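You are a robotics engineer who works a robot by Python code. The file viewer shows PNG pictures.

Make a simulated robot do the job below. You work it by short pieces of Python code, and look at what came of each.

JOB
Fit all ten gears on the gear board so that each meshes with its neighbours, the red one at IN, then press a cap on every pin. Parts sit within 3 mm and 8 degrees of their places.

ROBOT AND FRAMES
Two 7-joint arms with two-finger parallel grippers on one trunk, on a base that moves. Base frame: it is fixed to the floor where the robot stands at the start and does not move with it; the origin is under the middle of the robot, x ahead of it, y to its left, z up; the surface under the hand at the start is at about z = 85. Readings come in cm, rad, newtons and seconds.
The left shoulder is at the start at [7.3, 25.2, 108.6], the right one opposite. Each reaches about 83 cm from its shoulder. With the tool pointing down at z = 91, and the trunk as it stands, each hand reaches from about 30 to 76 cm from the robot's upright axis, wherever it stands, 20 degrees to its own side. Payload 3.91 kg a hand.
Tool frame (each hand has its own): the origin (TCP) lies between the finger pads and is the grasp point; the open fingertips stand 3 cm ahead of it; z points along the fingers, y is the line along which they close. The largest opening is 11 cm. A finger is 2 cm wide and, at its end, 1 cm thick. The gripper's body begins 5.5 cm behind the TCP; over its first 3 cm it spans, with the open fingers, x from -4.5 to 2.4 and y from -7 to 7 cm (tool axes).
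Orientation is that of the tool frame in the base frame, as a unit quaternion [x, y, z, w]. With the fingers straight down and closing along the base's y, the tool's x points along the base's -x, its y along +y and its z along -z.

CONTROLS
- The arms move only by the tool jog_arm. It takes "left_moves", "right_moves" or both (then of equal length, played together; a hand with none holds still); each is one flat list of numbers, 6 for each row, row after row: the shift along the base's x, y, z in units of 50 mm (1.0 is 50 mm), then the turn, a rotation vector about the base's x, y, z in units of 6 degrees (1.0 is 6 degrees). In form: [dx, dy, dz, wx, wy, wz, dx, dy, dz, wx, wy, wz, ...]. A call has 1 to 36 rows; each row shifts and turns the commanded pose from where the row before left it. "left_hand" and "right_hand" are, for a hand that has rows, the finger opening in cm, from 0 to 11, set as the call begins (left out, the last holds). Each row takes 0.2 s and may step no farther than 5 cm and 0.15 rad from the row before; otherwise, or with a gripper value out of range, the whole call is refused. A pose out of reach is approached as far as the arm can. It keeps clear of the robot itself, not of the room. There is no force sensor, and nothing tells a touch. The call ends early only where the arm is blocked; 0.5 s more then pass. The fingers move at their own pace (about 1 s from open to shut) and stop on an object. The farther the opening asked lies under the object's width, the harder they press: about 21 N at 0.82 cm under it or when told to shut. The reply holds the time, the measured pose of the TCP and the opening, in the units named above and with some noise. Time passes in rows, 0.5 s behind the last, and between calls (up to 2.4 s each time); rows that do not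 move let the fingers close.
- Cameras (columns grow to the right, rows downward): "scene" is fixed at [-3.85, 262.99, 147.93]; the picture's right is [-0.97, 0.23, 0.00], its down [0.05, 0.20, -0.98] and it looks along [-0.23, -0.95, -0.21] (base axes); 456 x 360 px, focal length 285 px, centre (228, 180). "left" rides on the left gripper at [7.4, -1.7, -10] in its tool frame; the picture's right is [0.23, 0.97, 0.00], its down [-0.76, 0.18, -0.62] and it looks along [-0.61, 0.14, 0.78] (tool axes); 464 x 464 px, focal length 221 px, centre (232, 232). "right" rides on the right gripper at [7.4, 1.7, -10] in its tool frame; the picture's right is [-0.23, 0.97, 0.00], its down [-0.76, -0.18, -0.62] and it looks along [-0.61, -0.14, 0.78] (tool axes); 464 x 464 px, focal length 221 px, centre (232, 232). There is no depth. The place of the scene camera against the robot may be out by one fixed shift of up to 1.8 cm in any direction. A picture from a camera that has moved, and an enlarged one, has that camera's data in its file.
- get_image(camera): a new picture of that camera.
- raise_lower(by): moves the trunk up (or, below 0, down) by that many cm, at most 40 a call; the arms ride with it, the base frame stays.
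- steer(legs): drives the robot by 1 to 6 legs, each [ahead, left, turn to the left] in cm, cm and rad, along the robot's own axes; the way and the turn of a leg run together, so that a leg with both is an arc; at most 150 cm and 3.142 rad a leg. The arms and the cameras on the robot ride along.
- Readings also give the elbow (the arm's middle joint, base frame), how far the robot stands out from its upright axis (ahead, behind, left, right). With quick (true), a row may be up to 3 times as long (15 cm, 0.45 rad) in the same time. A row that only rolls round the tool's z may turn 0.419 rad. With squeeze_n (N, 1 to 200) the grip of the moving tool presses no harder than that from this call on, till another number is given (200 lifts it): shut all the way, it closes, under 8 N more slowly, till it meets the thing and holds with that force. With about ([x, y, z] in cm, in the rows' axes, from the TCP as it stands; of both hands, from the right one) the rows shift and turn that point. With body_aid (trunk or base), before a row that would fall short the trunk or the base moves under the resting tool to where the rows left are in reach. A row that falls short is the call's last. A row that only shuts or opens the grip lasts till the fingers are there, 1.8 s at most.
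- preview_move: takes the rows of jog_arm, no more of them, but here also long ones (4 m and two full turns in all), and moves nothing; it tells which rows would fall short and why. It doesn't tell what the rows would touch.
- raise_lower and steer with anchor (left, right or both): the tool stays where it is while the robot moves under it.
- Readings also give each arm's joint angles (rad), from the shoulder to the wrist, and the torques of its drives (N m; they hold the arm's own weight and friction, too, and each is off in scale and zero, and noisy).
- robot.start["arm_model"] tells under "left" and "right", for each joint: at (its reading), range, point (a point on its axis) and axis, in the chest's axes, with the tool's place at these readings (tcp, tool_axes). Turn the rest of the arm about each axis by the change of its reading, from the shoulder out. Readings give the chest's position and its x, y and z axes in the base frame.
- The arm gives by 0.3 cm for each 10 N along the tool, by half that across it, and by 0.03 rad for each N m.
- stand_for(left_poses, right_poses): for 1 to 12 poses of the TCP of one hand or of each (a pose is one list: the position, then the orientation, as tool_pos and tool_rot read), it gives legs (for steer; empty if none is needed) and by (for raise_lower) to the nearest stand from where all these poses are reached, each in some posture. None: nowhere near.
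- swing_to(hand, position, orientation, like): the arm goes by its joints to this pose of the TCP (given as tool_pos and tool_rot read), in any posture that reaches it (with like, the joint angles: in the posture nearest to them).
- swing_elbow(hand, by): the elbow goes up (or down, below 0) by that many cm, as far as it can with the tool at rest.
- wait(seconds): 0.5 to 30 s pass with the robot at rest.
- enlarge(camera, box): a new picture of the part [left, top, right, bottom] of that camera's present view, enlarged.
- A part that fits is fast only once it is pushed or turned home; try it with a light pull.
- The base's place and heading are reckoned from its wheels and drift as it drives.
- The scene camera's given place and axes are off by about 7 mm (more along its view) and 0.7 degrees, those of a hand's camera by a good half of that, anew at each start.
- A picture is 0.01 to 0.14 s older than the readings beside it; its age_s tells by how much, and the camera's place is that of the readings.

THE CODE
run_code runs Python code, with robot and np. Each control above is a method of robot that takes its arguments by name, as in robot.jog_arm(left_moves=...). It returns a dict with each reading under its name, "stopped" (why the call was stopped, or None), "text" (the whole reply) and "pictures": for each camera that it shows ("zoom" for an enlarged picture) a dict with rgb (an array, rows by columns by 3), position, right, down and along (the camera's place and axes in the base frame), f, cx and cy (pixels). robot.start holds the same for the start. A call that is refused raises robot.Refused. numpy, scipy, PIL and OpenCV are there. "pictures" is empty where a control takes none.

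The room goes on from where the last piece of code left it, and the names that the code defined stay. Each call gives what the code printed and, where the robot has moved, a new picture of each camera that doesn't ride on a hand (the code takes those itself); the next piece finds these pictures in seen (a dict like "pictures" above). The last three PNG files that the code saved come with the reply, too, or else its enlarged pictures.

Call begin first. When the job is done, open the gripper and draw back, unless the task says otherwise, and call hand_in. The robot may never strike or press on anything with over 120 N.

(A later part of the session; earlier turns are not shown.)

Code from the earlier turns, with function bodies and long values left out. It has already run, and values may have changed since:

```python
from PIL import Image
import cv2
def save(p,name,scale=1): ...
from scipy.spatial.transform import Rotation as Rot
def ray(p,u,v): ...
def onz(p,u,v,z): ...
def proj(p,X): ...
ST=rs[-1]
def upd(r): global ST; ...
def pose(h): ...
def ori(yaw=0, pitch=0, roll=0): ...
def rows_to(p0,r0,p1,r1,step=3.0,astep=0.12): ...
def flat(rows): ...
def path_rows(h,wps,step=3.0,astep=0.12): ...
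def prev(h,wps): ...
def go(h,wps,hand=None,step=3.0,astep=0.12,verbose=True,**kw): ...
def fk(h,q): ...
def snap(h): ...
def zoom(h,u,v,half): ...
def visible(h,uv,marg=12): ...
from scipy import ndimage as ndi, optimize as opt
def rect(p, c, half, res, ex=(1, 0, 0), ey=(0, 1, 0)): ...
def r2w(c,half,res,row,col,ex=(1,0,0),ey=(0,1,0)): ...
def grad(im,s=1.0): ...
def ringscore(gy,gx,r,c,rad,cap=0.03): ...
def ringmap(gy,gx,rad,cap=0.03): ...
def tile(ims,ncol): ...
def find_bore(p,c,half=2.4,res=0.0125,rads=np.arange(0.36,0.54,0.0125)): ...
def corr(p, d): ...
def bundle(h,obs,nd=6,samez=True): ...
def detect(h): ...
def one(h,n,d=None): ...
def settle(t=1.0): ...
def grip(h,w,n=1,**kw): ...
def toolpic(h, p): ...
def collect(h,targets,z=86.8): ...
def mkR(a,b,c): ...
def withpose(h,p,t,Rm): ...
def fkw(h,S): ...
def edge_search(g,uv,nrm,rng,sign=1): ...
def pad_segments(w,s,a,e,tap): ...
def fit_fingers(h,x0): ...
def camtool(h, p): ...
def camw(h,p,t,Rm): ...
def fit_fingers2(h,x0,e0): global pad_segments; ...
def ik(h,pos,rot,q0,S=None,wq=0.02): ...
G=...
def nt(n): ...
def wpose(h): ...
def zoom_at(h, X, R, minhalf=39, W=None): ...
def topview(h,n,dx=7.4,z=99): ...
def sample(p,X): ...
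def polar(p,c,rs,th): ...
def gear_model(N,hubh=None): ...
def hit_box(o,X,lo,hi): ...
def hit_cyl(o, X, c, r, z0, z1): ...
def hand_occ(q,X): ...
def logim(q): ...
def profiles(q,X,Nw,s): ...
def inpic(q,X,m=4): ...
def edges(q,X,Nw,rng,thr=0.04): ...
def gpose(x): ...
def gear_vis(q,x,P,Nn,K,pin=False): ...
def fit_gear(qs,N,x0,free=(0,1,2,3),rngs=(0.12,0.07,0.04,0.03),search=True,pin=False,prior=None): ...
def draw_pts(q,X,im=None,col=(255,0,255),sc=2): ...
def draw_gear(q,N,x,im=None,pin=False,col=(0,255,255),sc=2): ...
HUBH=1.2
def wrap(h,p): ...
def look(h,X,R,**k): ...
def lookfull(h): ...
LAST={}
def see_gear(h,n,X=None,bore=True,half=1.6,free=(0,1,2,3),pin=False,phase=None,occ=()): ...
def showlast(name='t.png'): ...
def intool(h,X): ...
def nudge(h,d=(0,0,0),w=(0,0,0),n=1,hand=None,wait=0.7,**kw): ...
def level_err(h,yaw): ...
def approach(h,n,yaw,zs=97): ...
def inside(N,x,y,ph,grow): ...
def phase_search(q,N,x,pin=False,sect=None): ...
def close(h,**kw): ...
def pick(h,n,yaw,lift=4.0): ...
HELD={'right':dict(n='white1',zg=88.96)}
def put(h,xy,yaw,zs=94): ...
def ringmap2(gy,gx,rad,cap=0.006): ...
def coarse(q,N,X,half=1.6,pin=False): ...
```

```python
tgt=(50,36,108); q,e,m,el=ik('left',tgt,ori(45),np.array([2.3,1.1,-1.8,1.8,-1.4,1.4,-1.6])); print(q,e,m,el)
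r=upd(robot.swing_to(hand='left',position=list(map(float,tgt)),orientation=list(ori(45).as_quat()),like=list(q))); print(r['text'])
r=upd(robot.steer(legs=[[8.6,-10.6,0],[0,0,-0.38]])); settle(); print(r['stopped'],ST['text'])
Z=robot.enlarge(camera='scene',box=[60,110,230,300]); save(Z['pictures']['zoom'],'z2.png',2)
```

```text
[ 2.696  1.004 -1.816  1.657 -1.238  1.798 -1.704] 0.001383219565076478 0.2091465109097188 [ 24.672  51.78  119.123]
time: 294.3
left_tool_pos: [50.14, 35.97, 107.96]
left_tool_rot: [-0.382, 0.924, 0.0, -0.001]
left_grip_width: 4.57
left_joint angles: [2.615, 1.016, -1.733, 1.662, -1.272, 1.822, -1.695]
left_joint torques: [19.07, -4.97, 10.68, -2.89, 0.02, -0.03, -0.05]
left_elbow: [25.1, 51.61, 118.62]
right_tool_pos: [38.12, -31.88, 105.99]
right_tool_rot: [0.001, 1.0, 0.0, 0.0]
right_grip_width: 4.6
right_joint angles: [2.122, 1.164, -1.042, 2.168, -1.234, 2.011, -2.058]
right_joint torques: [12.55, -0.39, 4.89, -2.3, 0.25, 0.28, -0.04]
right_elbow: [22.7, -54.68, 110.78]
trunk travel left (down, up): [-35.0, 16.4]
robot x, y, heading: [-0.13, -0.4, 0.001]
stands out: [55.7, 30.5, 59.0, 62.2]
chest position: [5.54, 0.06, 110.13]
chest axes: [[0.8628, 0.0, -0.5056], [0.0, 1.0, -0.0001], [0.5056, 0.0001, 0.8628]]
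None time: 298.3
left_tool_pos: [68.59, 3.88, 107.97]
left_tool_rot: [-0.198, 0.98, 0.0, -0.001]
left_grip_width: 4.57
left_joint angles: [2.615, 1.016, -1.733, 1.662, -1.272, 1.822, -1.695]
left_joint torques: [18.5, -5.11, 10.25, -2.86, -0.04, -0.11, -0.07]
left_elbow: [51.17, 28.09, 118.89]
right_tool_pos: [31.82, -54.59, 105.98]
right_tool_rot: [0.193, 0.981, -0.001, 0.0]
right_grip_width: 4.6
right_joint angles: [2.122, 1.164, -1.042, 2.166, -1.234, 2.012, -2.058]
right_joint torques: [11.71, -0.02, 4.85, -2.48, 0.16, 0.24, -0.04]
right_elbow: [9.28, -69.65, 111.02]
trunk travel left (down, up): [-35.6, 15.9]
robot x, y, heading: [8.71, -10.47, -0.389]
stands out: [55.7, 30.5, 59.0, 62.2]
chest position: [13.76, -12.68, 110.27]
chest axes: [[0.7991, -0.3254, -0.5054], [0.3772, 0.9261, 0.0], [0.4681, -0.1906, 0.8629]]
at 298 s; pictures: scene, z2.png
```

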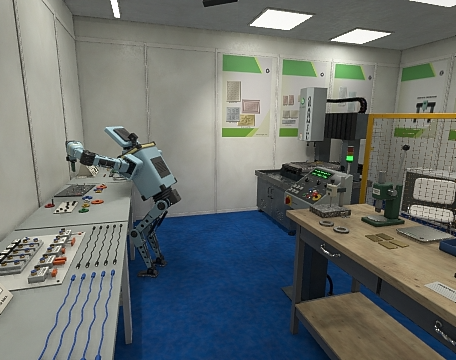

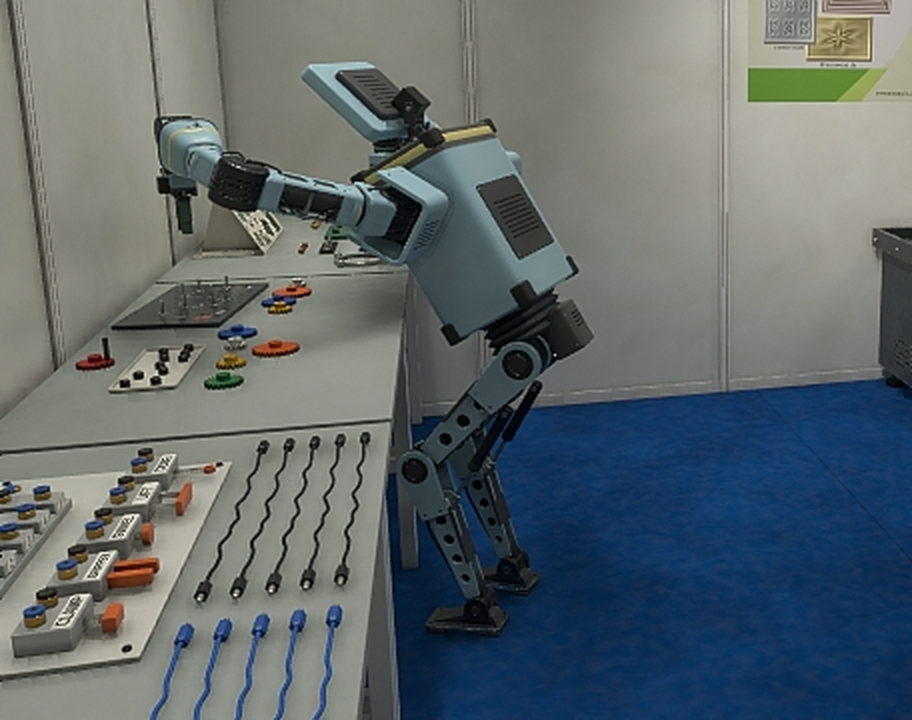

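```python
P=((68,-5,103),ori(20))
print(prev('left',[P])); go('left',[P],hand=11); settle()
q=lookfull('left'); save(q,'l.png',2)
z1=look('left',(65.5,-3.6,87.8),1.5); save(z1,'z.png',2)
for nm,xy,yaw in [('p0',(66,8),30),('p2',(75.5,3),30),('p7',(75.5,-14),30),('p8',(73.5,-20.5),30),('p9',(67.7,-22),30),('w1',(52,-26.6),0),('y1',(51.2,0),30),('o2',(45.7,34),60),('green',(50.5,55),70),('red',(76,38),50),('cap',(66,52),70)]:
    print(nm,prev('left',[((*xy,97),ori(yaw)),((*xy,89),None)]))
```

```text
every row is in reach
left at [ 67.89  -5.   103.07] err [-0.11  0.    0.07] rot err [ 0.319  0.173 -0.19 ] grip 10.97
p0 every row is in reach
p2 every row is in reach
p7 every row is in reach
p8 every row is in reach
p9 every row is in reach
w1 every row is in reach
y1 every row is in reach
o2 every row is in reach
green every row is in reach
red every row is in reach
cap every row is in reach
at 301 s; pictures: scene, l.png, z.png
```

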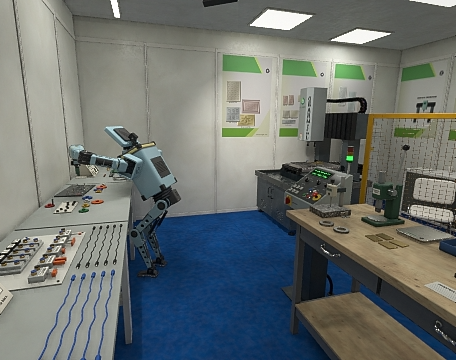

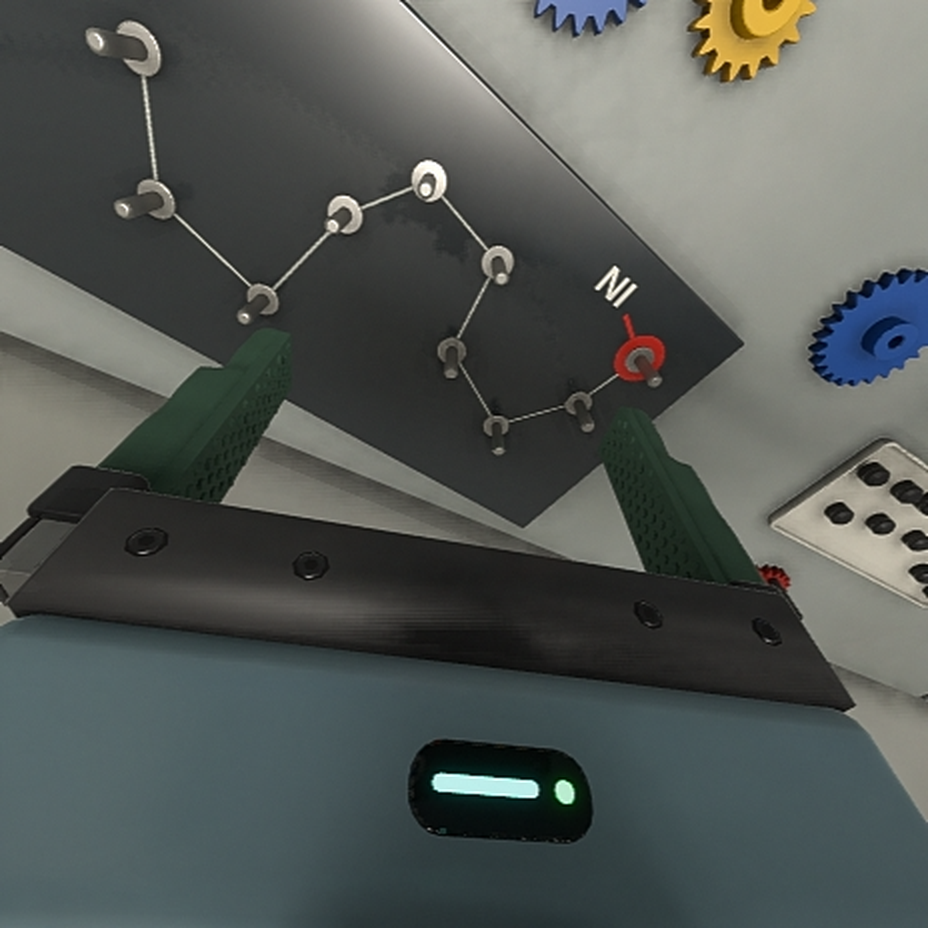

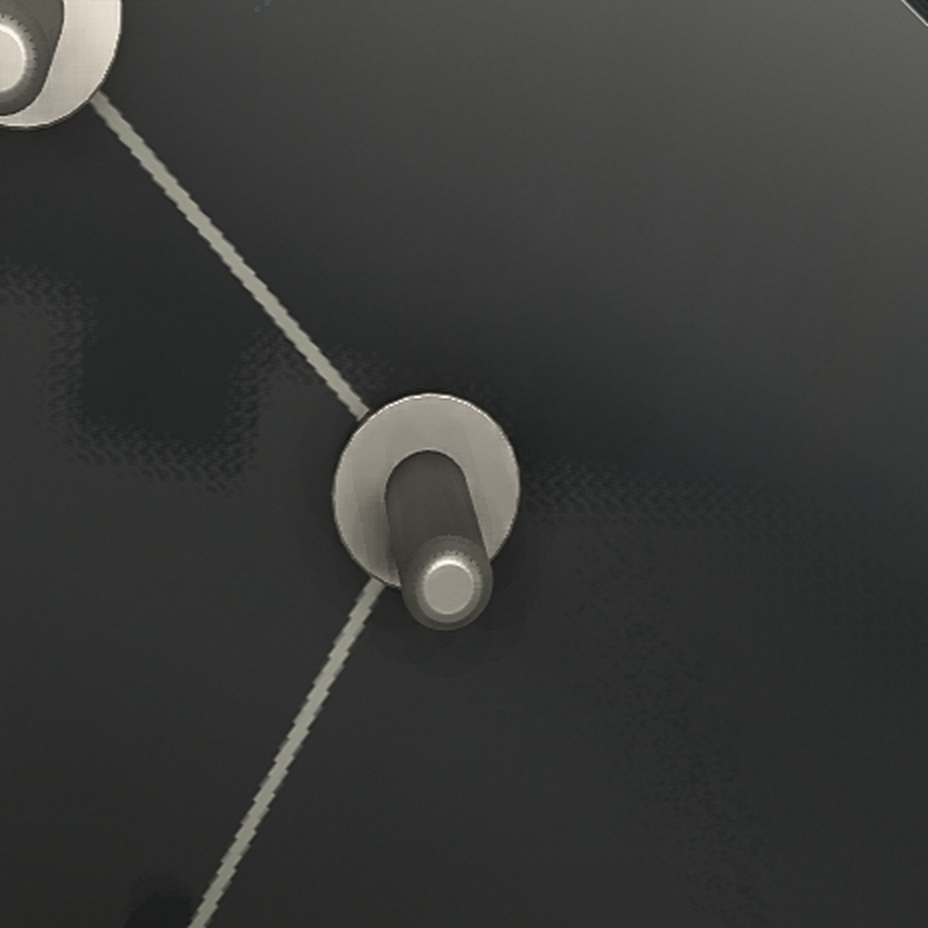

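```python
uvp=np.array([(639,357),(579,406),(496,426),(451,353),(498,263),(429,180),(345,214),(262,299),(156,199),(139,49)])/2
PIN=np.array([onz(q,u,v,86.4) for u,v in uvp]); print(PIN, np.linalg.norm(np.diff(PIN,axis=0),axis=1))
BV=[]
def pin_views(h,idx=range(10),maxd=34):
    f=lookfull(h); out=[]
    for i in idx:
        X=PIN[i]+np.array([[0,0,0],[0,0,3.0]])
        if inpic(f,X,12).all() and not hand_occ(f,X).any() and np.linalg.norm(X[0]-f['position'])<maxd:
            uv=proj(f,X); c=uv.mean(0); out.append((i,wrap(h,zoom(h,c[0],c[1],39))))
    return out
BV.append(pin_views('left'))
for P in [((72,2,99),ori(0)),((70,6,97),ori(60)),((74,4,100),ori(110)),((72,-8,98),ori(80)),((74,-15,99),ori(20)),((69,-17,97),ori(-30)),((64,-8,98),ori(0,15))]:
    t=prev('left',[P])
    if 'every row' not in t: print(P[0],t); continue
    go('left',[P],verbose=False); settle(1.2); BV.append(pin_views('left')); print([i for i,_ in BV[-1]])
def pin_init(q,i,half=1.2):
    res=0.02; H=half+1.1; im=rect(q,PIN[i],H,res); gy,gx=grad(im,1.2); M=-ringmap(gy,gx,0.9/res)
    k=int(1.1/res); M[:k]=-9;M[-k:]=-9;M[:,:k]=-9;M[:,-k:]=-9
    j=np.unravel_index(M.argmax(),M.shape); return r2w(PIN[i],H,res,*j),M[j]
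ims=[]
for i,qq in BV[2][:3]+BV[-1][:3]:
    X,sc=pin_init(qq,i); d=X-qq['position']; d[2]=0; d/=np.linalg.norm(d); print(i,X,sc)
    im=rect(qq,X+[0,0,1.5],2.5,0.0125,ex=(0,0,1),ey=np.cross((0,0,1),d)).copy()
    for j in range(0,401,40): im[j,::6]=(0,255,255); im[::6,j]=(0,255,255)
    ims.append(im)
Image.fromarray(tile(ims,3)).save('t.png')
```

```text
[[ 65.585   7.647  86.4  ]
 [ 70.526   6.91   86.4  ]
 [ 75.117   2.978  86.4  ]
 [ 72.105  -2.832  86.4  ]
 [ 65.992  -3.531  86.4  ]
 [ 64.704  -8.873  86.4  ]
 [ 68.503 -11.837  86.4  ]
 [ 75.376 -14.127  86.4  ]
 [ 73.287 -20.356  86.4  ]
 [ 67.538 -22.061  86.4  ]] [4.996 6.044 6.545 6.153 5.494 4.819 7.244 6.569 5.996]
[0, 1, 2, 3, 4, 5, 6, 7]
[0, 1, 2, 3]
[0, 1, 2, 3, 4, 5]
[2, 3, 4, 5, 6, 7]
[3, 4, 5, 6, 7, 8, 9]
[3, 4, 5, 6, 7, 8, 9]
[0, 1, 2, 3, 4, 5, 6, 7, 9]
0 [65.565  7.787 86.4  ] 0.4212034794573108
1 [70.266  6.67  86.4  ] 0.7711640793592563
2 [74.977  2.918 86.4  ] 0.7918203619068636
0 [65.725  7.927 86.4  ] 0.42456229930642975
1 [70.426  6.81  86.4  ] 0.8196587233478854
2 [75.177  3.038 86.4  ] 0.6100793925051051
at 322 s; pictures: scene, t.png
```

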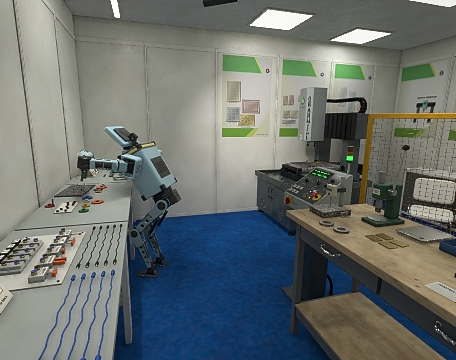

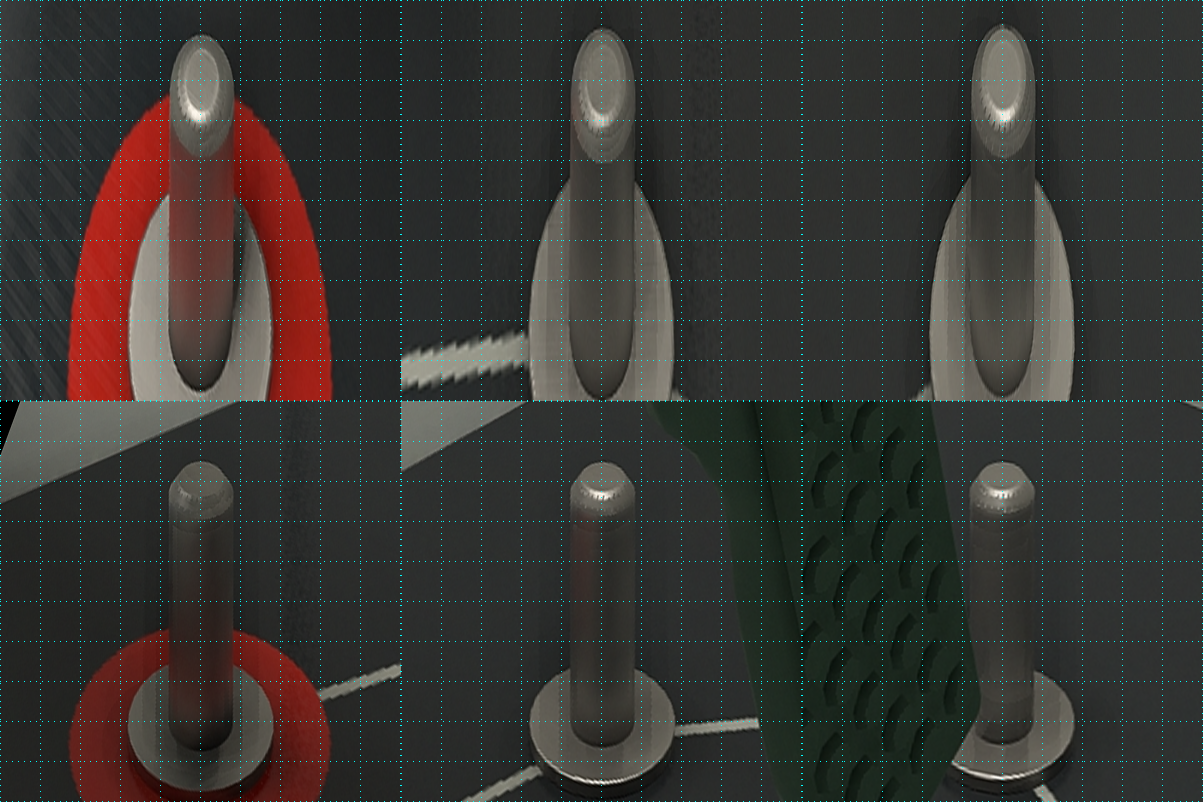

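```python
PH=3.0
def pin_pts(q,c,H=None,low=0.0):
    # edge points of a pin with its washer top centred at c: offsets, normals, tangents
    H=H or PH; o=q['position']-c; d=o[:2]/np.linalg.norm(o[:2]); P=[];Nn=[];T=[]
    def circ(r,z,n,cond=None):
        for a in np.linspace(0,2*np.pi,n,endpoint=False):
            e=np.array([np.cos(a),np.sin(a),0])
            if cond is None or cond(e): P.append(e*r+[0,0,z]);Nn.append(e);T.append((-e[1],e[0],0))
    if low<=0:
        circ(0.89,0,36); circ(0.4,0,24,lambda e:e[:2]@d>0.3)
    n0=len(P); occ=hit_cyl(o,np.array(P).reshape(-1,3),(0,0),0.47,0.35,H+0.1)&(np.linalg.norm(np.array(P).reshape(-1,3),axis=1)>0.6) if n0 else np.zeros(0,bool)
    circ(0.21,H,12); circ(0.4,H-0.18,24,lambda e:abs(e[:2]@d)<0.6)
    if np.linalg.norm(o[:2])>2.5:
      for s in (-1,1):
        e=np.array([-d[1]*s,d[0]*s,0])
        for z in np.arange(max(0.2,low),H-0.3,0.25): P.append(e*0.4+[0,0,z]);Nn.append(e);T.append((0,0,1))
    P,Nn,T=map(np.array,(P,Nn,T)); keep=np.ones(len(P),bool); keep[:n0]=~occ
    return P[keep],Nn[keep],T[keep].astype(float)
def pin_meas(q,c,rng,low=0.0,H=None):
    P,Nn,T=pin_pts(q,c,H,low); X=c+P; v=inpic(q,X)&~hand_occ(q,X); P,Nn,T,X=P[v],Nn[v],T[v],X[v]
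    if len(P)<6: return None
    s,ok=edges(q,X,Nn,rng,thr=0.05); E=(X+s[:,None]*Nn)[ok]; n=np.cross(E-q['position'],T[ok]); n/=np.linalg.norm(n,axis=1)[:,None]
    return P[ok],E,n,len(P)
def vt(v,X,c0):  # view correction: carries map points into this view's frame
    return Rot.from_rotvec(v[3:6]).apply(X-c0)+c0+v[:3]
C0=np.array([70,-7,86.4])
init=[[pin_init(qq,i)[0] for i,qq in V] for V in BV]
PIN=np.array([np.median([X for V,I in zip(BV,init) for (j,_),X in zip(V,I) if j==i],0) for i in range(10)])
nv=len(BV); x=np.concatenate([PIN[:,:2].ravel(),[86.4,3.0],np.zeros(6*nv)])
for k,(V,I) in enumerate(zip(BV,init)): x[22+6*k:25+6*k]=np.median([X-PIN[i] for (i,_),X in zip(V,I)],0)
for it,rng in enumerate((0.2,0.12,0.07,0.04,0.04)):
    D=[]
    for k,V in enumerate(BV):
        for j,(i,qq) in enumerate(V):
            c=vt(x[22+6*k:28+6*k],np.array([*x[2*i:2*i+2],x[20]]),C0) if it else init[k][j]
            m=pin_meas(qq,c,rng if it else 0.1,H=x[21])
            if m: D.append((k,i,m[0],m[1],m[2],x[21]))
    def res(x):
        r=[]
        for k,i,P,E,n,H0 in D:
            Y=np.array([*x[2*i:2*i+2],x[20]])+P*[1,1,x[21]/H0]; r.append(((vt(x[22+6*k:28+6*k],Y,C0)-E)*n).sum(1))
        v=x[22:].reshape(-1,6); r.append((v[:,:3]/0.1*0.02).ravel()); r.append((v[:,3:]/0.003*0.02).ravel())
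        return np.concatenate(r)
    S=opt.least_squares(res,x,loss='soft_l1',f_scale=0.01); x=S.x
    print(rng,np.median(np.abs(S.fun)),(np.abs(S.fun)<0.02).mean(),x[20:22])
PIN=np.c_[x[:20].reshape(-1,2),np.full(10,x[20])]; print(PIN,np.linalg.norm(np.diff(PIN,axis=0),axis=1)); v=x[22:].reshape(-1,6); print(np.c_[v[:,:3],np.degrees(v[:,3:])])
ims=[]
for i,qq in BV[4][:6]:
    c=vt(v[4],PIN[i],C0); ims.append(draw_pts(qq,c+pin_pts(qq,c,x[21])[0],sc=1))
Image.fromarray(tile(ims,3)).save('t.png'); xb=x.copy()
```

```text
0.2 0.005368122289737296 0.8630678077682686 [86.639  2.979]
0.12 0.004913843964573115 0.8899739583333334 [86.642  2.984]
0.07 0.0046429961324966785 0.9198697068403909 [86.639  2.983]
0.04 0.004528745597267342 0.9438742083424329 [86.634  2.983]
0.04 0.00453203158665119 0.9447356924421144 [86.634  2.983]
[[ 65.666   7.66   86.634]
 [ 70.316   6.57   86.634]
 [ 75.009   2.879  86.634]
 [ 71.909  -2.909  86.634]
 [ 65.981  -3.618  86.634]
 [ 64.757  -8.849  86.634]
 [ 68.511 -11.803  86.634]
 [ 75.317 -14.037  86.634]
 [ 73.268 -20.276  86.634]
 [ 67.554 -22.006  86.634]] [4.776 5.971 6.566 5.971 5.373 4.777 7.163 6.567 5.97 ]
[[-0.018  0.016  0.026  0.296  0.124 -0.045]
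 [-0.001  0.13  -0.106  0.472  0.12  -0.009]
 [-0.089  0.021 -0.048  0.159  0.363 -0.039]
 [ 0.066 -0.049  0.029 -0.205  0.067  0.154]
 [ 0.087 -0.131  0.003 -0.004  0.197 -0.037]
 [-0.021 -0.051 -0.062  0.204  0.041  0.114]
 [ 0.086  0.141  0.046  0.352 -0.242 -0.103]
 [-0.114 -0.01   0.05   0.055  0.071  0.039]]
at 322 s; pictures: t.png
```

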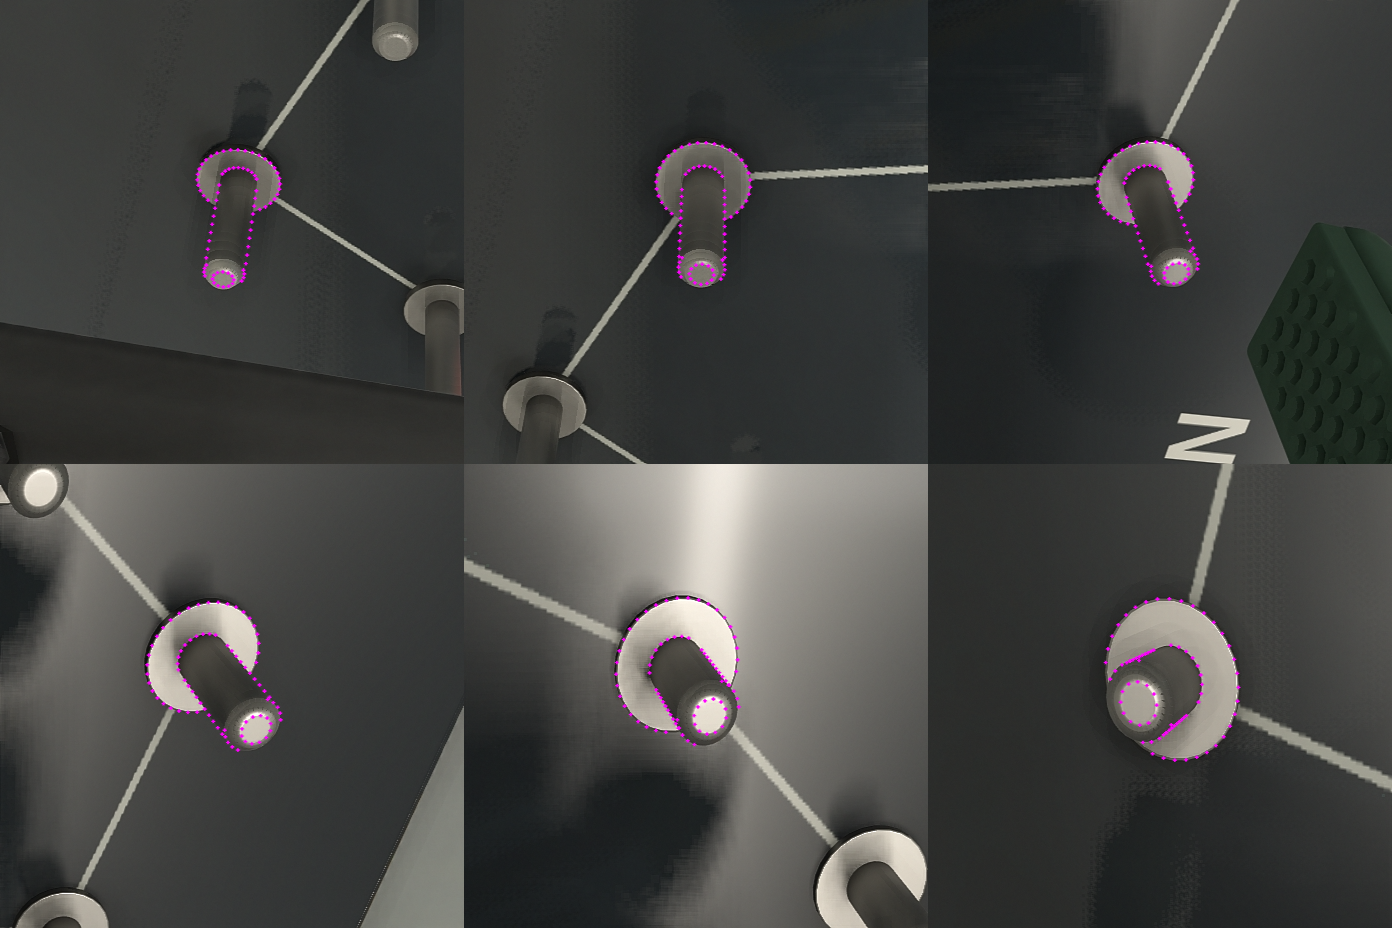

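```python
ORDER=['red','white2','orange2','yellow2','blue2','white1','green','orange1','yellow1','blue1']
DN=np.array([0.15*(nt(a)+nt(b)) for a,b in zip(ORDER[:-1],ORDER[1:])]); print(DN)
SHP=np.array([0.89,0.395,0.395,0.21,3.0]) # washer r, base r, side r, top r, H
def pin_pts(q,c,low=0.0):
    H=SHP[4]; o=q['position']-c; d=o[:2]/np.linalg.norm(o[:2]); P=[];Nn=[];T=[];K=[]
    def circ(k,z,n,cond=None):
        for a in np.linspace(0,2*np.pi,n,endpoint=False):
            e=np.array([np.cos(a),np.sin(a),0])
            if cond is None or cond(e): P.append(e*SHP[k]+[0,0,z]);Nn.append(e);T.append((-e[1],e[0],0));K.append(k)
    if low<=0: circ(0,0,36); circ(1,0,24,lambda e:e[:2]@d>0.3)
    circ(3,H,12)
    if np.linalg.norm(o[:2])>2.5:
      for s in (-1,1):
        e=np.array([-d[1]*s,d[0]*s,0])
        for z in np.arange(max(0.2,low),H-0.45,0.2 if low<=0 else 0.05): P.append(e*SHP[2]+[0,0,z]);Nn.append(e);T.append((0,0,1));K.append(2)
    P,Nn,T,K=map(np.array,(P,Nn,T,K)); keep=~((K==0)&hit_cyl(o,P,(0,0),0.47,0.05,H+0.1))
    return P[keep],Nn[keep],T[keep].astype(float),K[keep]
def pin_meas(q,c,rng,low=0.0):
    P,Nn,T,K=pin_pts(q,c,low); X=c+P; v=inpic(q,X)&~hand_occ(q,X); P,Nn,T,X,K=P[v],Nn[v],T[v],X[v],K[v]
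    if len(P)<6: return None
    s,ok=edges(q,X,Nn,rng,thr=0.05); E=(X+s[:,None]*Nn)[ok]; n=np.cross(E-q['position'],T[ok]); n/=np.linalg.norm(n,axis=1)[:,None]
    return P[ok],E,n,len(P),Nn[ok],K[ok]
x=np.concatenate([xb,np.zeros(4)]); 
for it,rng in enumerate((0.06,0.04,0.04)):
    D=[]; SHP[4]=x[21]; SHP[:4]+=x[-4:]; x[-4:]=0
    for k,V in enumerate(BV):
        for j,(i,qq) in enumerate(V):
            m=pin_meas(qq,vt(x[22+6*k:28+6*k],np.array([*x[2*i:2*i+2],x[20]]),C0),rng)
            if m: D.append((k,i,m,x[21]))
    def res(x):
        r=[]
        for k,i,(P,E,n,_,Nn,K),H0 in D:
            Y=np.array([*x[2*i:2*i+2],x[20]])+P*[1,1,x[21]/H0]+Nn*x[-4:][K][:,None]; r.append(((vt(x[22+6*k:28+6*k],Y,C0)-E)*n).sum(1))
        v=x[22:-4].reshape(-1,6); r.append((v[:,:3]/0.1*0.01).ravel()); r.append((v[:,3:]/0.003*0.01).ravel())
        r.append([(np.linalg.norm(np.diff(x[:20].reshape(-1,2),axis=0),axis=1)-DN).mean()*30])
        return np.concatenate(r)
    S=opt.least_squares(res,x,loss='soft_l1',f_scale=0.01); x=S.x
    print(rng,np.median(np.abs(S.fun)),(np.abs(S.fun)<0.02).mean(),x[20:22],x[-4:])
SHP[4]=x[21]; SHP[:4]+=x[-4:]; print(SHP)
PIN=np.c_[x[:20].reshape(-1,2),np.full(10,x[20])]; print(PIN,np.linalg.norm(np.diff(PIN,axis=0),axis=1)); v=x[22:-4].reshape(-1,6); print(np.c_[v[:,:3],np.degrees(v[:,3:])])
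# clearance between gears that are not neighbours
for i in range(10):
    for j in range(i+2,10):
        c=np.linalg.norm(PIN[i]-PIN[j])-0.15*(nt(ORDER[i])+nt(ORDER[j]))-0.44
        if c<1.5: print(i,j,c)
go('left',[((66,5,100),ori(30)),((68,32,102),ori(45))]); settle(); q=lookfull('left'); save(q,'l.png',2)
save(look('left',(76,38,86.5),5),'z.png',2)
```

```text
[4.8 6.  6.6 6.  5.4 4.8 7.2 6.6 6. ]
0.06 0.0035942523851314754 0.9425233644859813 [86.509  3.003] [ 0.005 -0.001  0.004  0.01 ]
0.04 0.0036525392222092 0.9454460313743854 [86.508  3.003] [ 0.    -0.     0.     0.001]
0.04 0.003644036519002372 0.9454588014981273 [86.507  3.002] [ 0. -0.  0.  0.]
[0.896 0.394 0.399 0.221 3.002]
[[ 65.662   7.747  86.507]
 [ 70.336   6.651  86.507]
 [ 75.052   2.941  86.507]
 [ 71.937  -2.876  86.507]
 [ 65.979  -3.59   86.507]
 [ 64.75   -8.849  86.507]
 [ 68.524 -11.815  86.507]
 [ 75.363 -14.061  86.507]
 [ 73.307 -20.331  86.507]
 [ 67.564 -22.07   86.507]] [4.8   6.001 6.599 6.    5.4   4.801 7.198 6.599 6.001]
[[ 0.005  0.014  0.012  0.301  0.097 -0.055]
 [ 0.008  0.081 -0.103  0.457  0.086 -0.02 ]
 [-0.096 -0.018 -0.043  0.187  0.324 -0.048]
 [ 0.006 -0.083  0.023 -0.192  0.12   0.151]
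 [ 0.056 -0.098  0.013  0.031  0.172 -0.059]
 [-0.027 -0.002 -0.056  0.231  0.019  0.101]
 [ 0.109  0.168  0.066  0.349 -0.22  -0.119]
 [-0.052 -0.009  0.075  0.058  0.075  0.03 ]]
left at [ 67.99  32.11 101.84] err [-0.01  0.11 -0.16] rot err [-0.088  0.212  0.028] grip 10.97
at 326 s; pictures: scene, l.png, z.png
```

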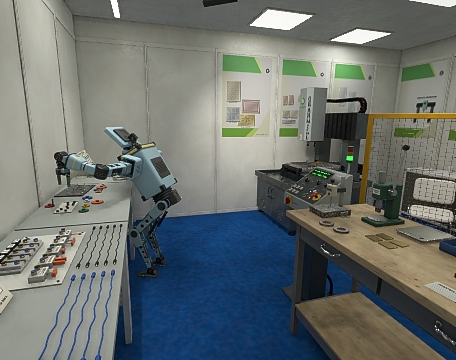

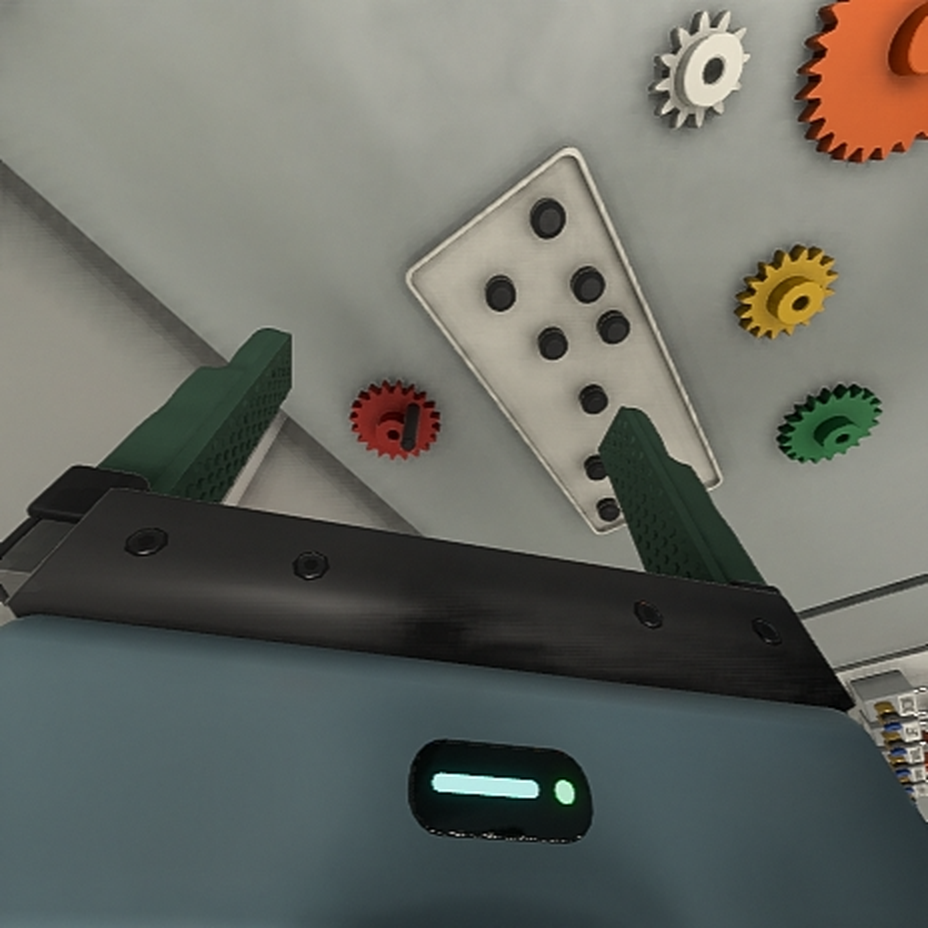

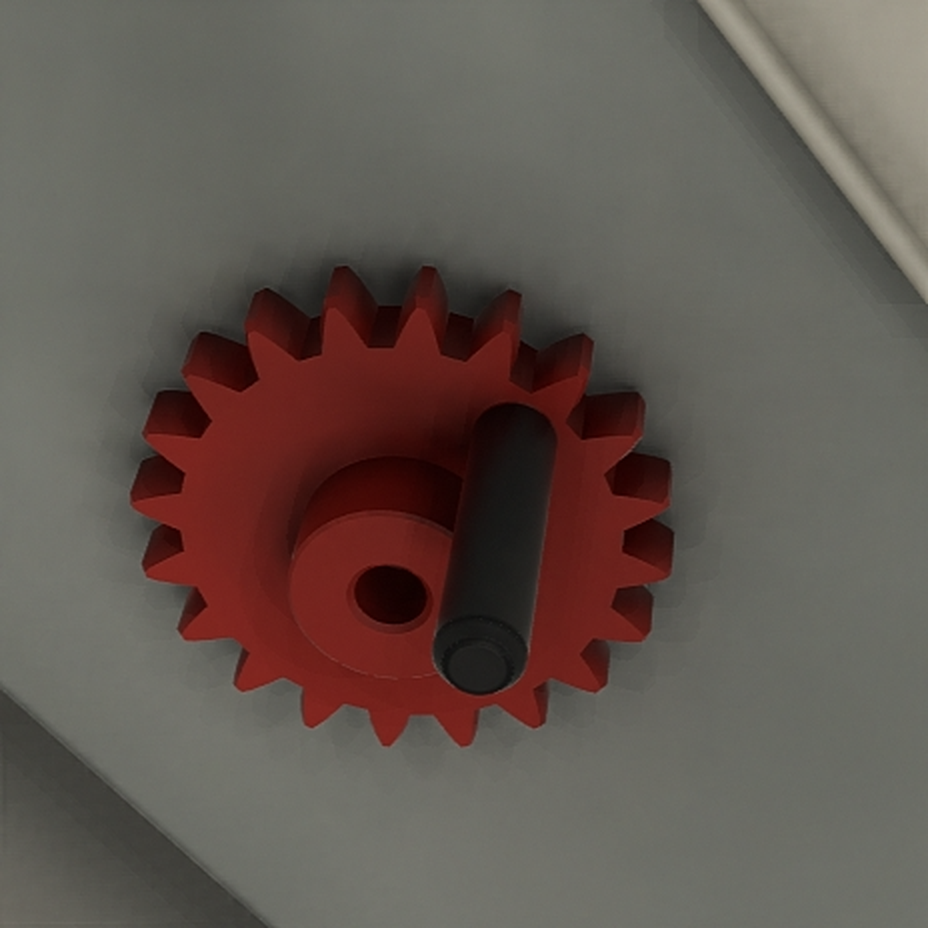

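```python
print('edge',onz(q,0,160/2,85),onz(q,420/2,535/2,85),onz(q,0,215/2,85))
qq=look('left',(76,38,86.5),5)
G['red']=onz(qq,390/2,592/2,87.2)-[0,0,1.2]
x,inf=see_gear('left','red'); print(x[:3],np.degrees(x[3]),inf,LAST['phcorr']); G['red']=x[:3].copy()
hb=onz(qq,511/2,441/2,x[2]); d=hb-x[:3]; print('handle',d,np.linalg.norm(d),np.degrees(np.arctan2(d[1],d[0])))
for hz in (4,4.5,5,5.5): print(hz,proj(qq,hb+[0,0,hz])*2)
az=np.degrees(np.arctan2(d[1],d[0]))%360
for yaw in (az-180,az-170,az-160,az-150,az-25,az): print(round(yaw),prev('left',[((x[0],x[1],98),ori(yaw)),((x[0],x[1],89.2),None)]))
print(ST['left_joint angles'])
for n in ('white2','yellow2','green'):
    x,inf=see_gear('left',n); print(n,x[:3],x[:3]-G[n],inf); 
```

```text
edge [84.859 15.126 85.   ] [82.78  49.233 85.   ] [87.507 16.39  85.   ]
[77.083 38.053 85.973] 13.341366677559181 {'inl': np.float64(0.93), 'n': 329, 'med': np.float64(0.0055), 'bore': np.float64(1.74)} 0.66
handle [-1.921 -0.463  0.   ] 1.9758158912540165 -166.46189618250457
4 [478.809 643.588]
4.5 [474.262 672.2  ]
5 [469.583 701.649]
5.5 [464.764 731.974]
14 every row is in reach
24 every row is in reach
34 every row is in reach
44 every row is in reach
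169 every row is in reach
194 every row is in reach
[2.335, 1.562, -1.433, 1.548, -1.578, 1.943, -1.984]
white2 [54.087 30.02  86.131] [ 0.176 -0.17   0.083] {'inl': np.float64(0.95), 'n': 223, 'med': np.float64(0.0061), 'bore': np.float64(2.4)}
yellow2 [52.004 42.775 86.083] [ 0.086 -0.186  0.153] {'inl': np.float64(0.99), 'n': 277, 'med': np.float64(0.0038), 'bore': np.float64(2.29)}
green [50.565 54.586 86.132] [ 0.015 -0.314  0.132] {'inl': np.float64(0.97), 'n': 321, 'med': np.float64(0.0052), 'bore': np.float64(2.03)}
at 326 s; pictures: scene, 808_zoom.png, 809_zoom.png, 810_zoom.png
```

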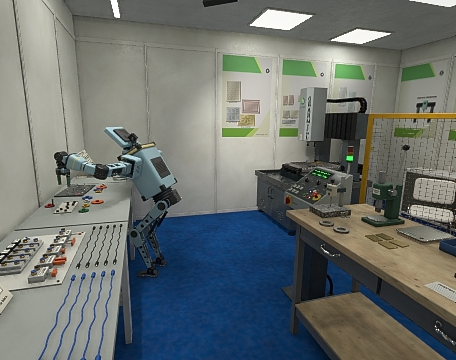

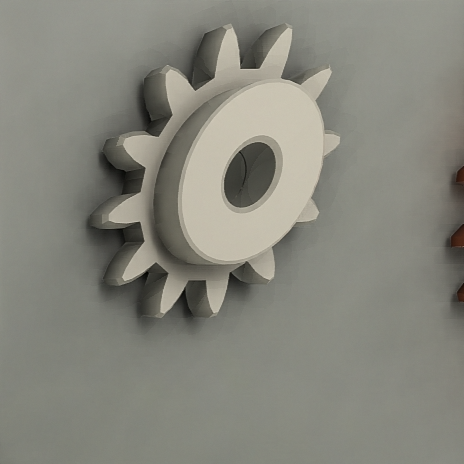

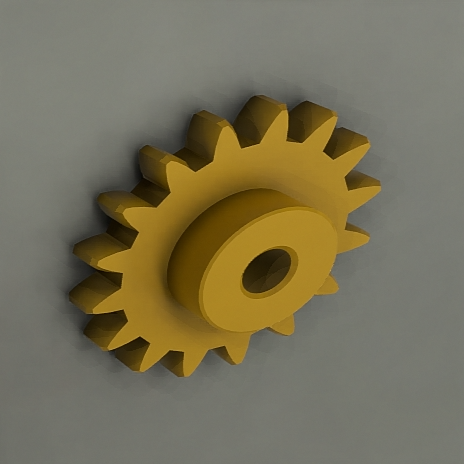

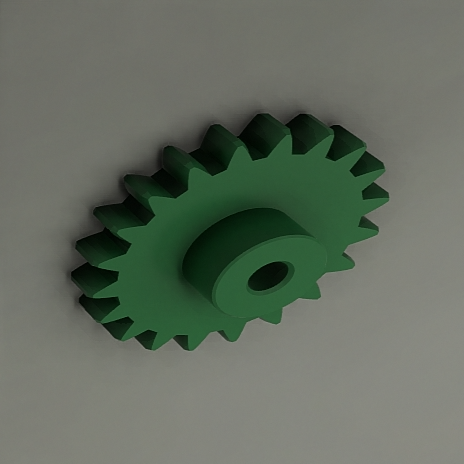

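```python
HANDLE={'d':np.array([-1.93,-0.46,0.0]),'tool':None}
_see_gear=see_gear
def handle_occ(X):
    d=HANDLE['d'] if HANDLE['tool'] is None else wpose('left')[1]@HANDLE['tool']
    return (np.array(X[:3])+d,0.72,X[2]+0.02,X[2]+4.6)
def see_gear(h,n,X=None,bore=True,half=1.6,free=(0,1,2,3),pin=False,phase=None,occ=()):
    X=np.array(G[n] if X is None else X,float); occ=list(occ)
    if n=='red': occ.append(handle_occ(X)); half=0.4
    return _see_gear(h,n,X,bore,half,free,pin,phase,occ)
ok=approach('left','red',14,zs=99); print(ok); showlast(); print(ST['left_joint angles'],ST['stands out'])
```

```text
hover [77.165 37.96  85.985] {'inl': np.float64(0.93), 'n': 262, 'med': np.float64(0.0042), 'bore': np.float64(1.64)} [0.036 0.066 6.415]
low [77.095 37.981 85.961] {'inl': np.float64(0.99), 'n': 189, 'med': np.float64(0.0035), 'bore': np.float64(1.26)} err [ 0.015 -0.029 -0.539]
low [77.104 37.99  85.956] {'inl': np.float64(0.98), 'n': 190, 'med': np.float64(0.0034), 'bore': np.float64(1.13)} err [ 0.014  0.08  -0.014]
low [77.123 38.    85.949] {'inl': np.float64(0.97), 'n': 192, 'med': np.float64(0.003), 'bore': np.float64(1.15)} err [-0.017 -0.01  -0.011]
True
[2.025, 1.344, -1.482, 0.974, -1.6, 1.571, -2.878] [50.5, 30.6, 76.9, 62.2]
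at 333 s; pictures: scene, t.png
```

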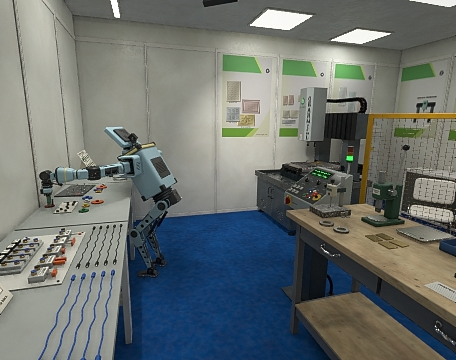

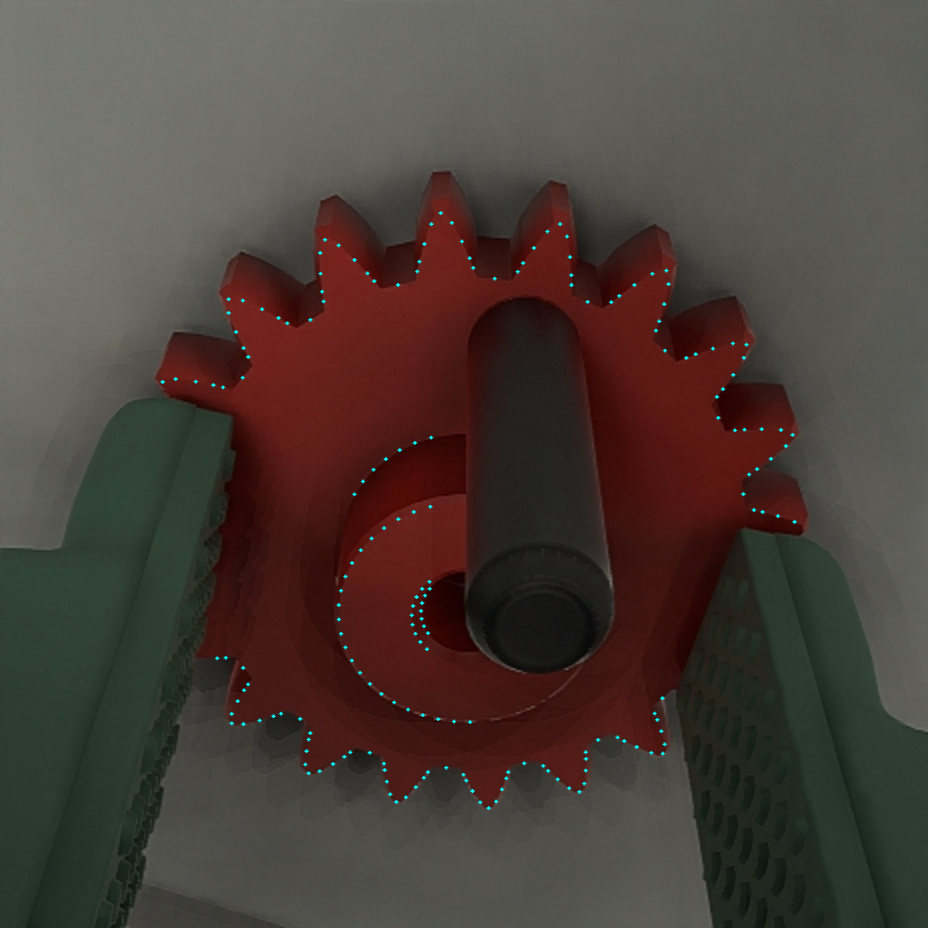

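```python
PLACED={}; CAPPED=set(); h='left'
def measure_held(h,n,p0=(0,0,3.2),bore=True,pin=False,R0=None):
    t,Rm=wpose(h); ph=None
    if R0 is not None: M=Rm@R0; ph=np.arctan2(M[1,0],M[0,0])
    x,inf=see_gear(h,n,X=t+Rm@np.array(p0),half=0.6,free=range(6),bore=bore,pin=pin,phase=ph)
    return dict(n=n,p=intool(h,x),R=Rm.T@gpose(x),x=x,inf=inf)
def tilt_in_tool(H): return np.degrees(H['R'][:2,2])
def grab(h,n,lift=4):
    w=close(h); zg=pose(h)[0][2]
    if not 2.1<w<2.45: raise Exception('grip %s'%w)
    if n=='red': HANDLE['tool']=wpose(h)[1].T@HANDLE['d']
    nudge(h,(0,0,lift),n=3)
    HELD[h]=H=measure_held(h,n); H['zg']=zg
    print('held',n,H['p'],'tilt',tilt_in_tool(H),H['inf'],LAST['phcorr'],'w',ST[h+'_grip_width'])
def lm_pts(q,i,c):
    if i not in PLACED: return pin_pts(q,c)[:3]
    o=q['position']-c; P=[];Nn=[];T=[]
    if i not in CAPPED:
        a,b,cc,_=pin_pts(q,c,low=2.3); P,Nn,T=list(a),list(b),list(cc)
    for r,z,near in ((1.15,2.2,False),(1.2,1.0,True)):
        for a in np.linspace(0,2*np.pi,36,endpoint=False):
            e=np.array([np.cos(a),np.sin(a),0]); p=e*r+[0,0,z]
            if near and (o-p)@e<0.15*np.linalg.norm(o): continue
            if not near and hit_cyl(o,p[None],(0,0),1.0 if i in CAPPED else 0.48,2.21,3.5 if i in CAPPED else 3.05)[0]: continue
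            P.append(p);Nn.append(e);T.append((-e[1],e[0],0))
    return np.array(P),np.array(Nn),np.array(T,float)
def board_occ(h,skip=None,held=True):
    oc=[]
    for j in range(10):
        if j==skip: continue
        oc.append((PIN[j],0.55,86.55,89.6))
        if j in PLACED:
            oc.append((PIN[j],1.35,87.55,88.8))
            if skip not in PLACED: oc.append((PIN[j],nt(PLACED[j]['n'])*0.15+0.35,86.55,87.5))
        if j in CAPPED: oc.append((PIN[j],1.05,88.7,90.1))
    if 0 in PLACED: oc.append((PIN[0]+HANDLE['d'],0.85,87.55,92.1))
    if held and h in HELD:
        H=HELD[h]; t,Rm=wpose(h); c=t+Rm@H['p']
        if H['n']=='cap': oc.append((c,1.05,c[2]-1.3,c[2]+0.1))
        else:
            oc.append((c,nt(H['n'])*0.15+0.4,c[2]-1.05,c[2]+0.05)); oc.append((c,1.3,c[2],c[2]+1.3))
            if H['n']=='red': oc.append(handle_occ(c))
    return oc
def register(h,maxn=6,maxd=27,v0=None,show=None):
    f=camw(h,dict(f=220.8,cx=232.0,cy=232.0),*wpose(h)); f['W']=wpose(h); f['w']=ST[h+'_grip_width']; tc=f['W'][0]; cand=[]
    for i in range(10):
        if np.linalg.norm(PIN[i]-f['position'])>maxd or (PIN[i]-f['position'])@f['along']<2: continue
        f['occ']=board_occ(h,i); P,_,_=lm_pts(f,i,PIN[i]); X=PIN[i]+P; v=inpic(f,X,3)&~hand_occ(f,X)
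        if v.sum()>=18: cand.append((np.linalg.norm((PIN[i]-tc)[:2])+(3 if i in PLACED else 0),i,X[v]))
    cand=sorted(cand,key=lambda c:c[0])[:maxn]; V=[]
    for _,i,X in cand:
        uv=proj(f,X); lo,hi=uv.min(0),uv.max(0); c=(lo+hi)/2; q=wrap(h,zoom(h,c[0],c[1],np.ceil(max(39,(hi-lo).max()/2+9)))); q['occ']=board_occ(h,i); V.append((i,q))
    if len(V)<2: raise Exception('too few landmarks')
    c0=np.array([tc[0],tc[1],88.0]); v=np.zeros(6)
    def pts(i,q,v):
        c=vt(v,PIN[i],c0); P,Nn,T=lm_pts(q,i,c); X=vt(v,PIN[i]+P,c0); ok=inpic(q,X)&~hand_occ(q,X); return PIN[i]+P[ok],X[ok],Nn[ok],T[ok]
    gs=np.arange(-0.45,0.451,0.045); sc=np.zeros((len(gs),len(gs)))
    for i,q in V:
        _,X,Nn,_=pts(i,q,v); off=np.stack(np.meshgrid(gs,gs,[0],indexing='ij'),-1).reshape(-1,1,3); Y=(X[None]+off).reshape(-1,3)
        pr_=profiles(q,Y,np.tile(Nn,(len(off),1)),np.array([-0.04,0.04])); sc+=np.tanh(np.linalg.norm(pr_[:,0]-pr_[:,1],axis=1)/0.3).reshape(len(gs),len(gs),-1).sum(2)
    a,b=np.unravel_index(sc.argmax(),sc.shape); v[:2]=gs[a],gs[b]
    for rng in (0.12,0.08,0.05,0.04):
        D=[];tot=0
        for i,q in V:
            M,X,Nn,T=pts(i,q,v)
            if len(X)<5: continue
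            s,ok=edges(q,X,Nn,rng,thr=0.05); E=(X+s[:,None]*Nn)[ok]; n=np.cross(E-q['position'],T[ok]); n/=np.linalg.norm(n,axis=1)[:,None]; D.append((M[ok],E,n)); tot+=len(X)
        M,E,n=[np.concatenate(z) for z in zip(*D)]
        S=opt.least_squares(lambda v:np.concatenate([((vt(v,M,c0)-E)*n).sum(1),v[:3]/0.3*0.01,v[3:]/0.004*0.02]),v,loss='soft_l1',f_scale=0.01); v=S.x
    cov=np.linalg.inv(S.jac.T@S.jac)*0.02**2
    out=dict(v=v,c0=c0,used=[i for i,_ in V],inl=round((np.abs(S.fun[:-6])<0.025).sum()/tot,2),sd=np.sqrt(np.diag(cov))[:3],V=V)
    if show: Image.fromarray(tile([draw_pts(q,pts(i,q,v)[1],sc=1) for i,q in V],3)).save(show)
    return out
def pin_err(h,i,Rg):
    # where the held gear's bore must go, in this view
    H=HELD[h]; t,Rm=wpose(h); ax=Rm@H['R'][:,2]; bot=t+Rm@H['p']-ax*1.0
    base=vt(Rg['v'],PIN[i],Rg['c0']); up=Rot.from_rotvec(Rg['v'][3:]).apply([0,0,1]); hgt=(bot-base)@up
    return base+up*hgt-bot,hgt,np.degrees(np.cross(ax,up))
grab('left','red')
wps=[((77,38,98.5),ori(14)),((*PIN[0][:2],98.5),ori(10)),((*PIN[0][:2],94.5),ori(10))]
print(prev('left',wps)); go('left',wps); settle()
Rg=register('left',show='t.png'); print({k:v for k,v in Rg.items() if k!='V'},pin_err('left',0,Rg))
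save(lookfull('left'),'l.png',2)
```

```text
held red [ 0.034 -0.016  3.197] tilt [-0.453  0.231] {'inl': np.float64(0.97), 'n': 167, 'med': np.float64(0.0037), 'bore': np.float64(1.11)} 0.68 w 2.33
every row is in reach
left at [65.67  7.91 94.25] err [ 0.008  0.163 -0.25 ] rot err [ 0.104  0.124 -0.244] grip 2.33
{'v': array([ 0.021, -0.051, -0.111,  0.003,  0.002, -0.002]), 'c0': array([65.68,  7.91, 88.  ]), 'used': [2, 4, 3], 'inl': np.float64(0.97), 'sd': array([0.01 , 0.013, 0.03 ])} (array([ 0.046, -0.202, -0.001]), np.float64(3.676288197665635), array([ 0.353, -0.295, -0.002]))
at 340 s; pictures: scene, t.png, l.png
```

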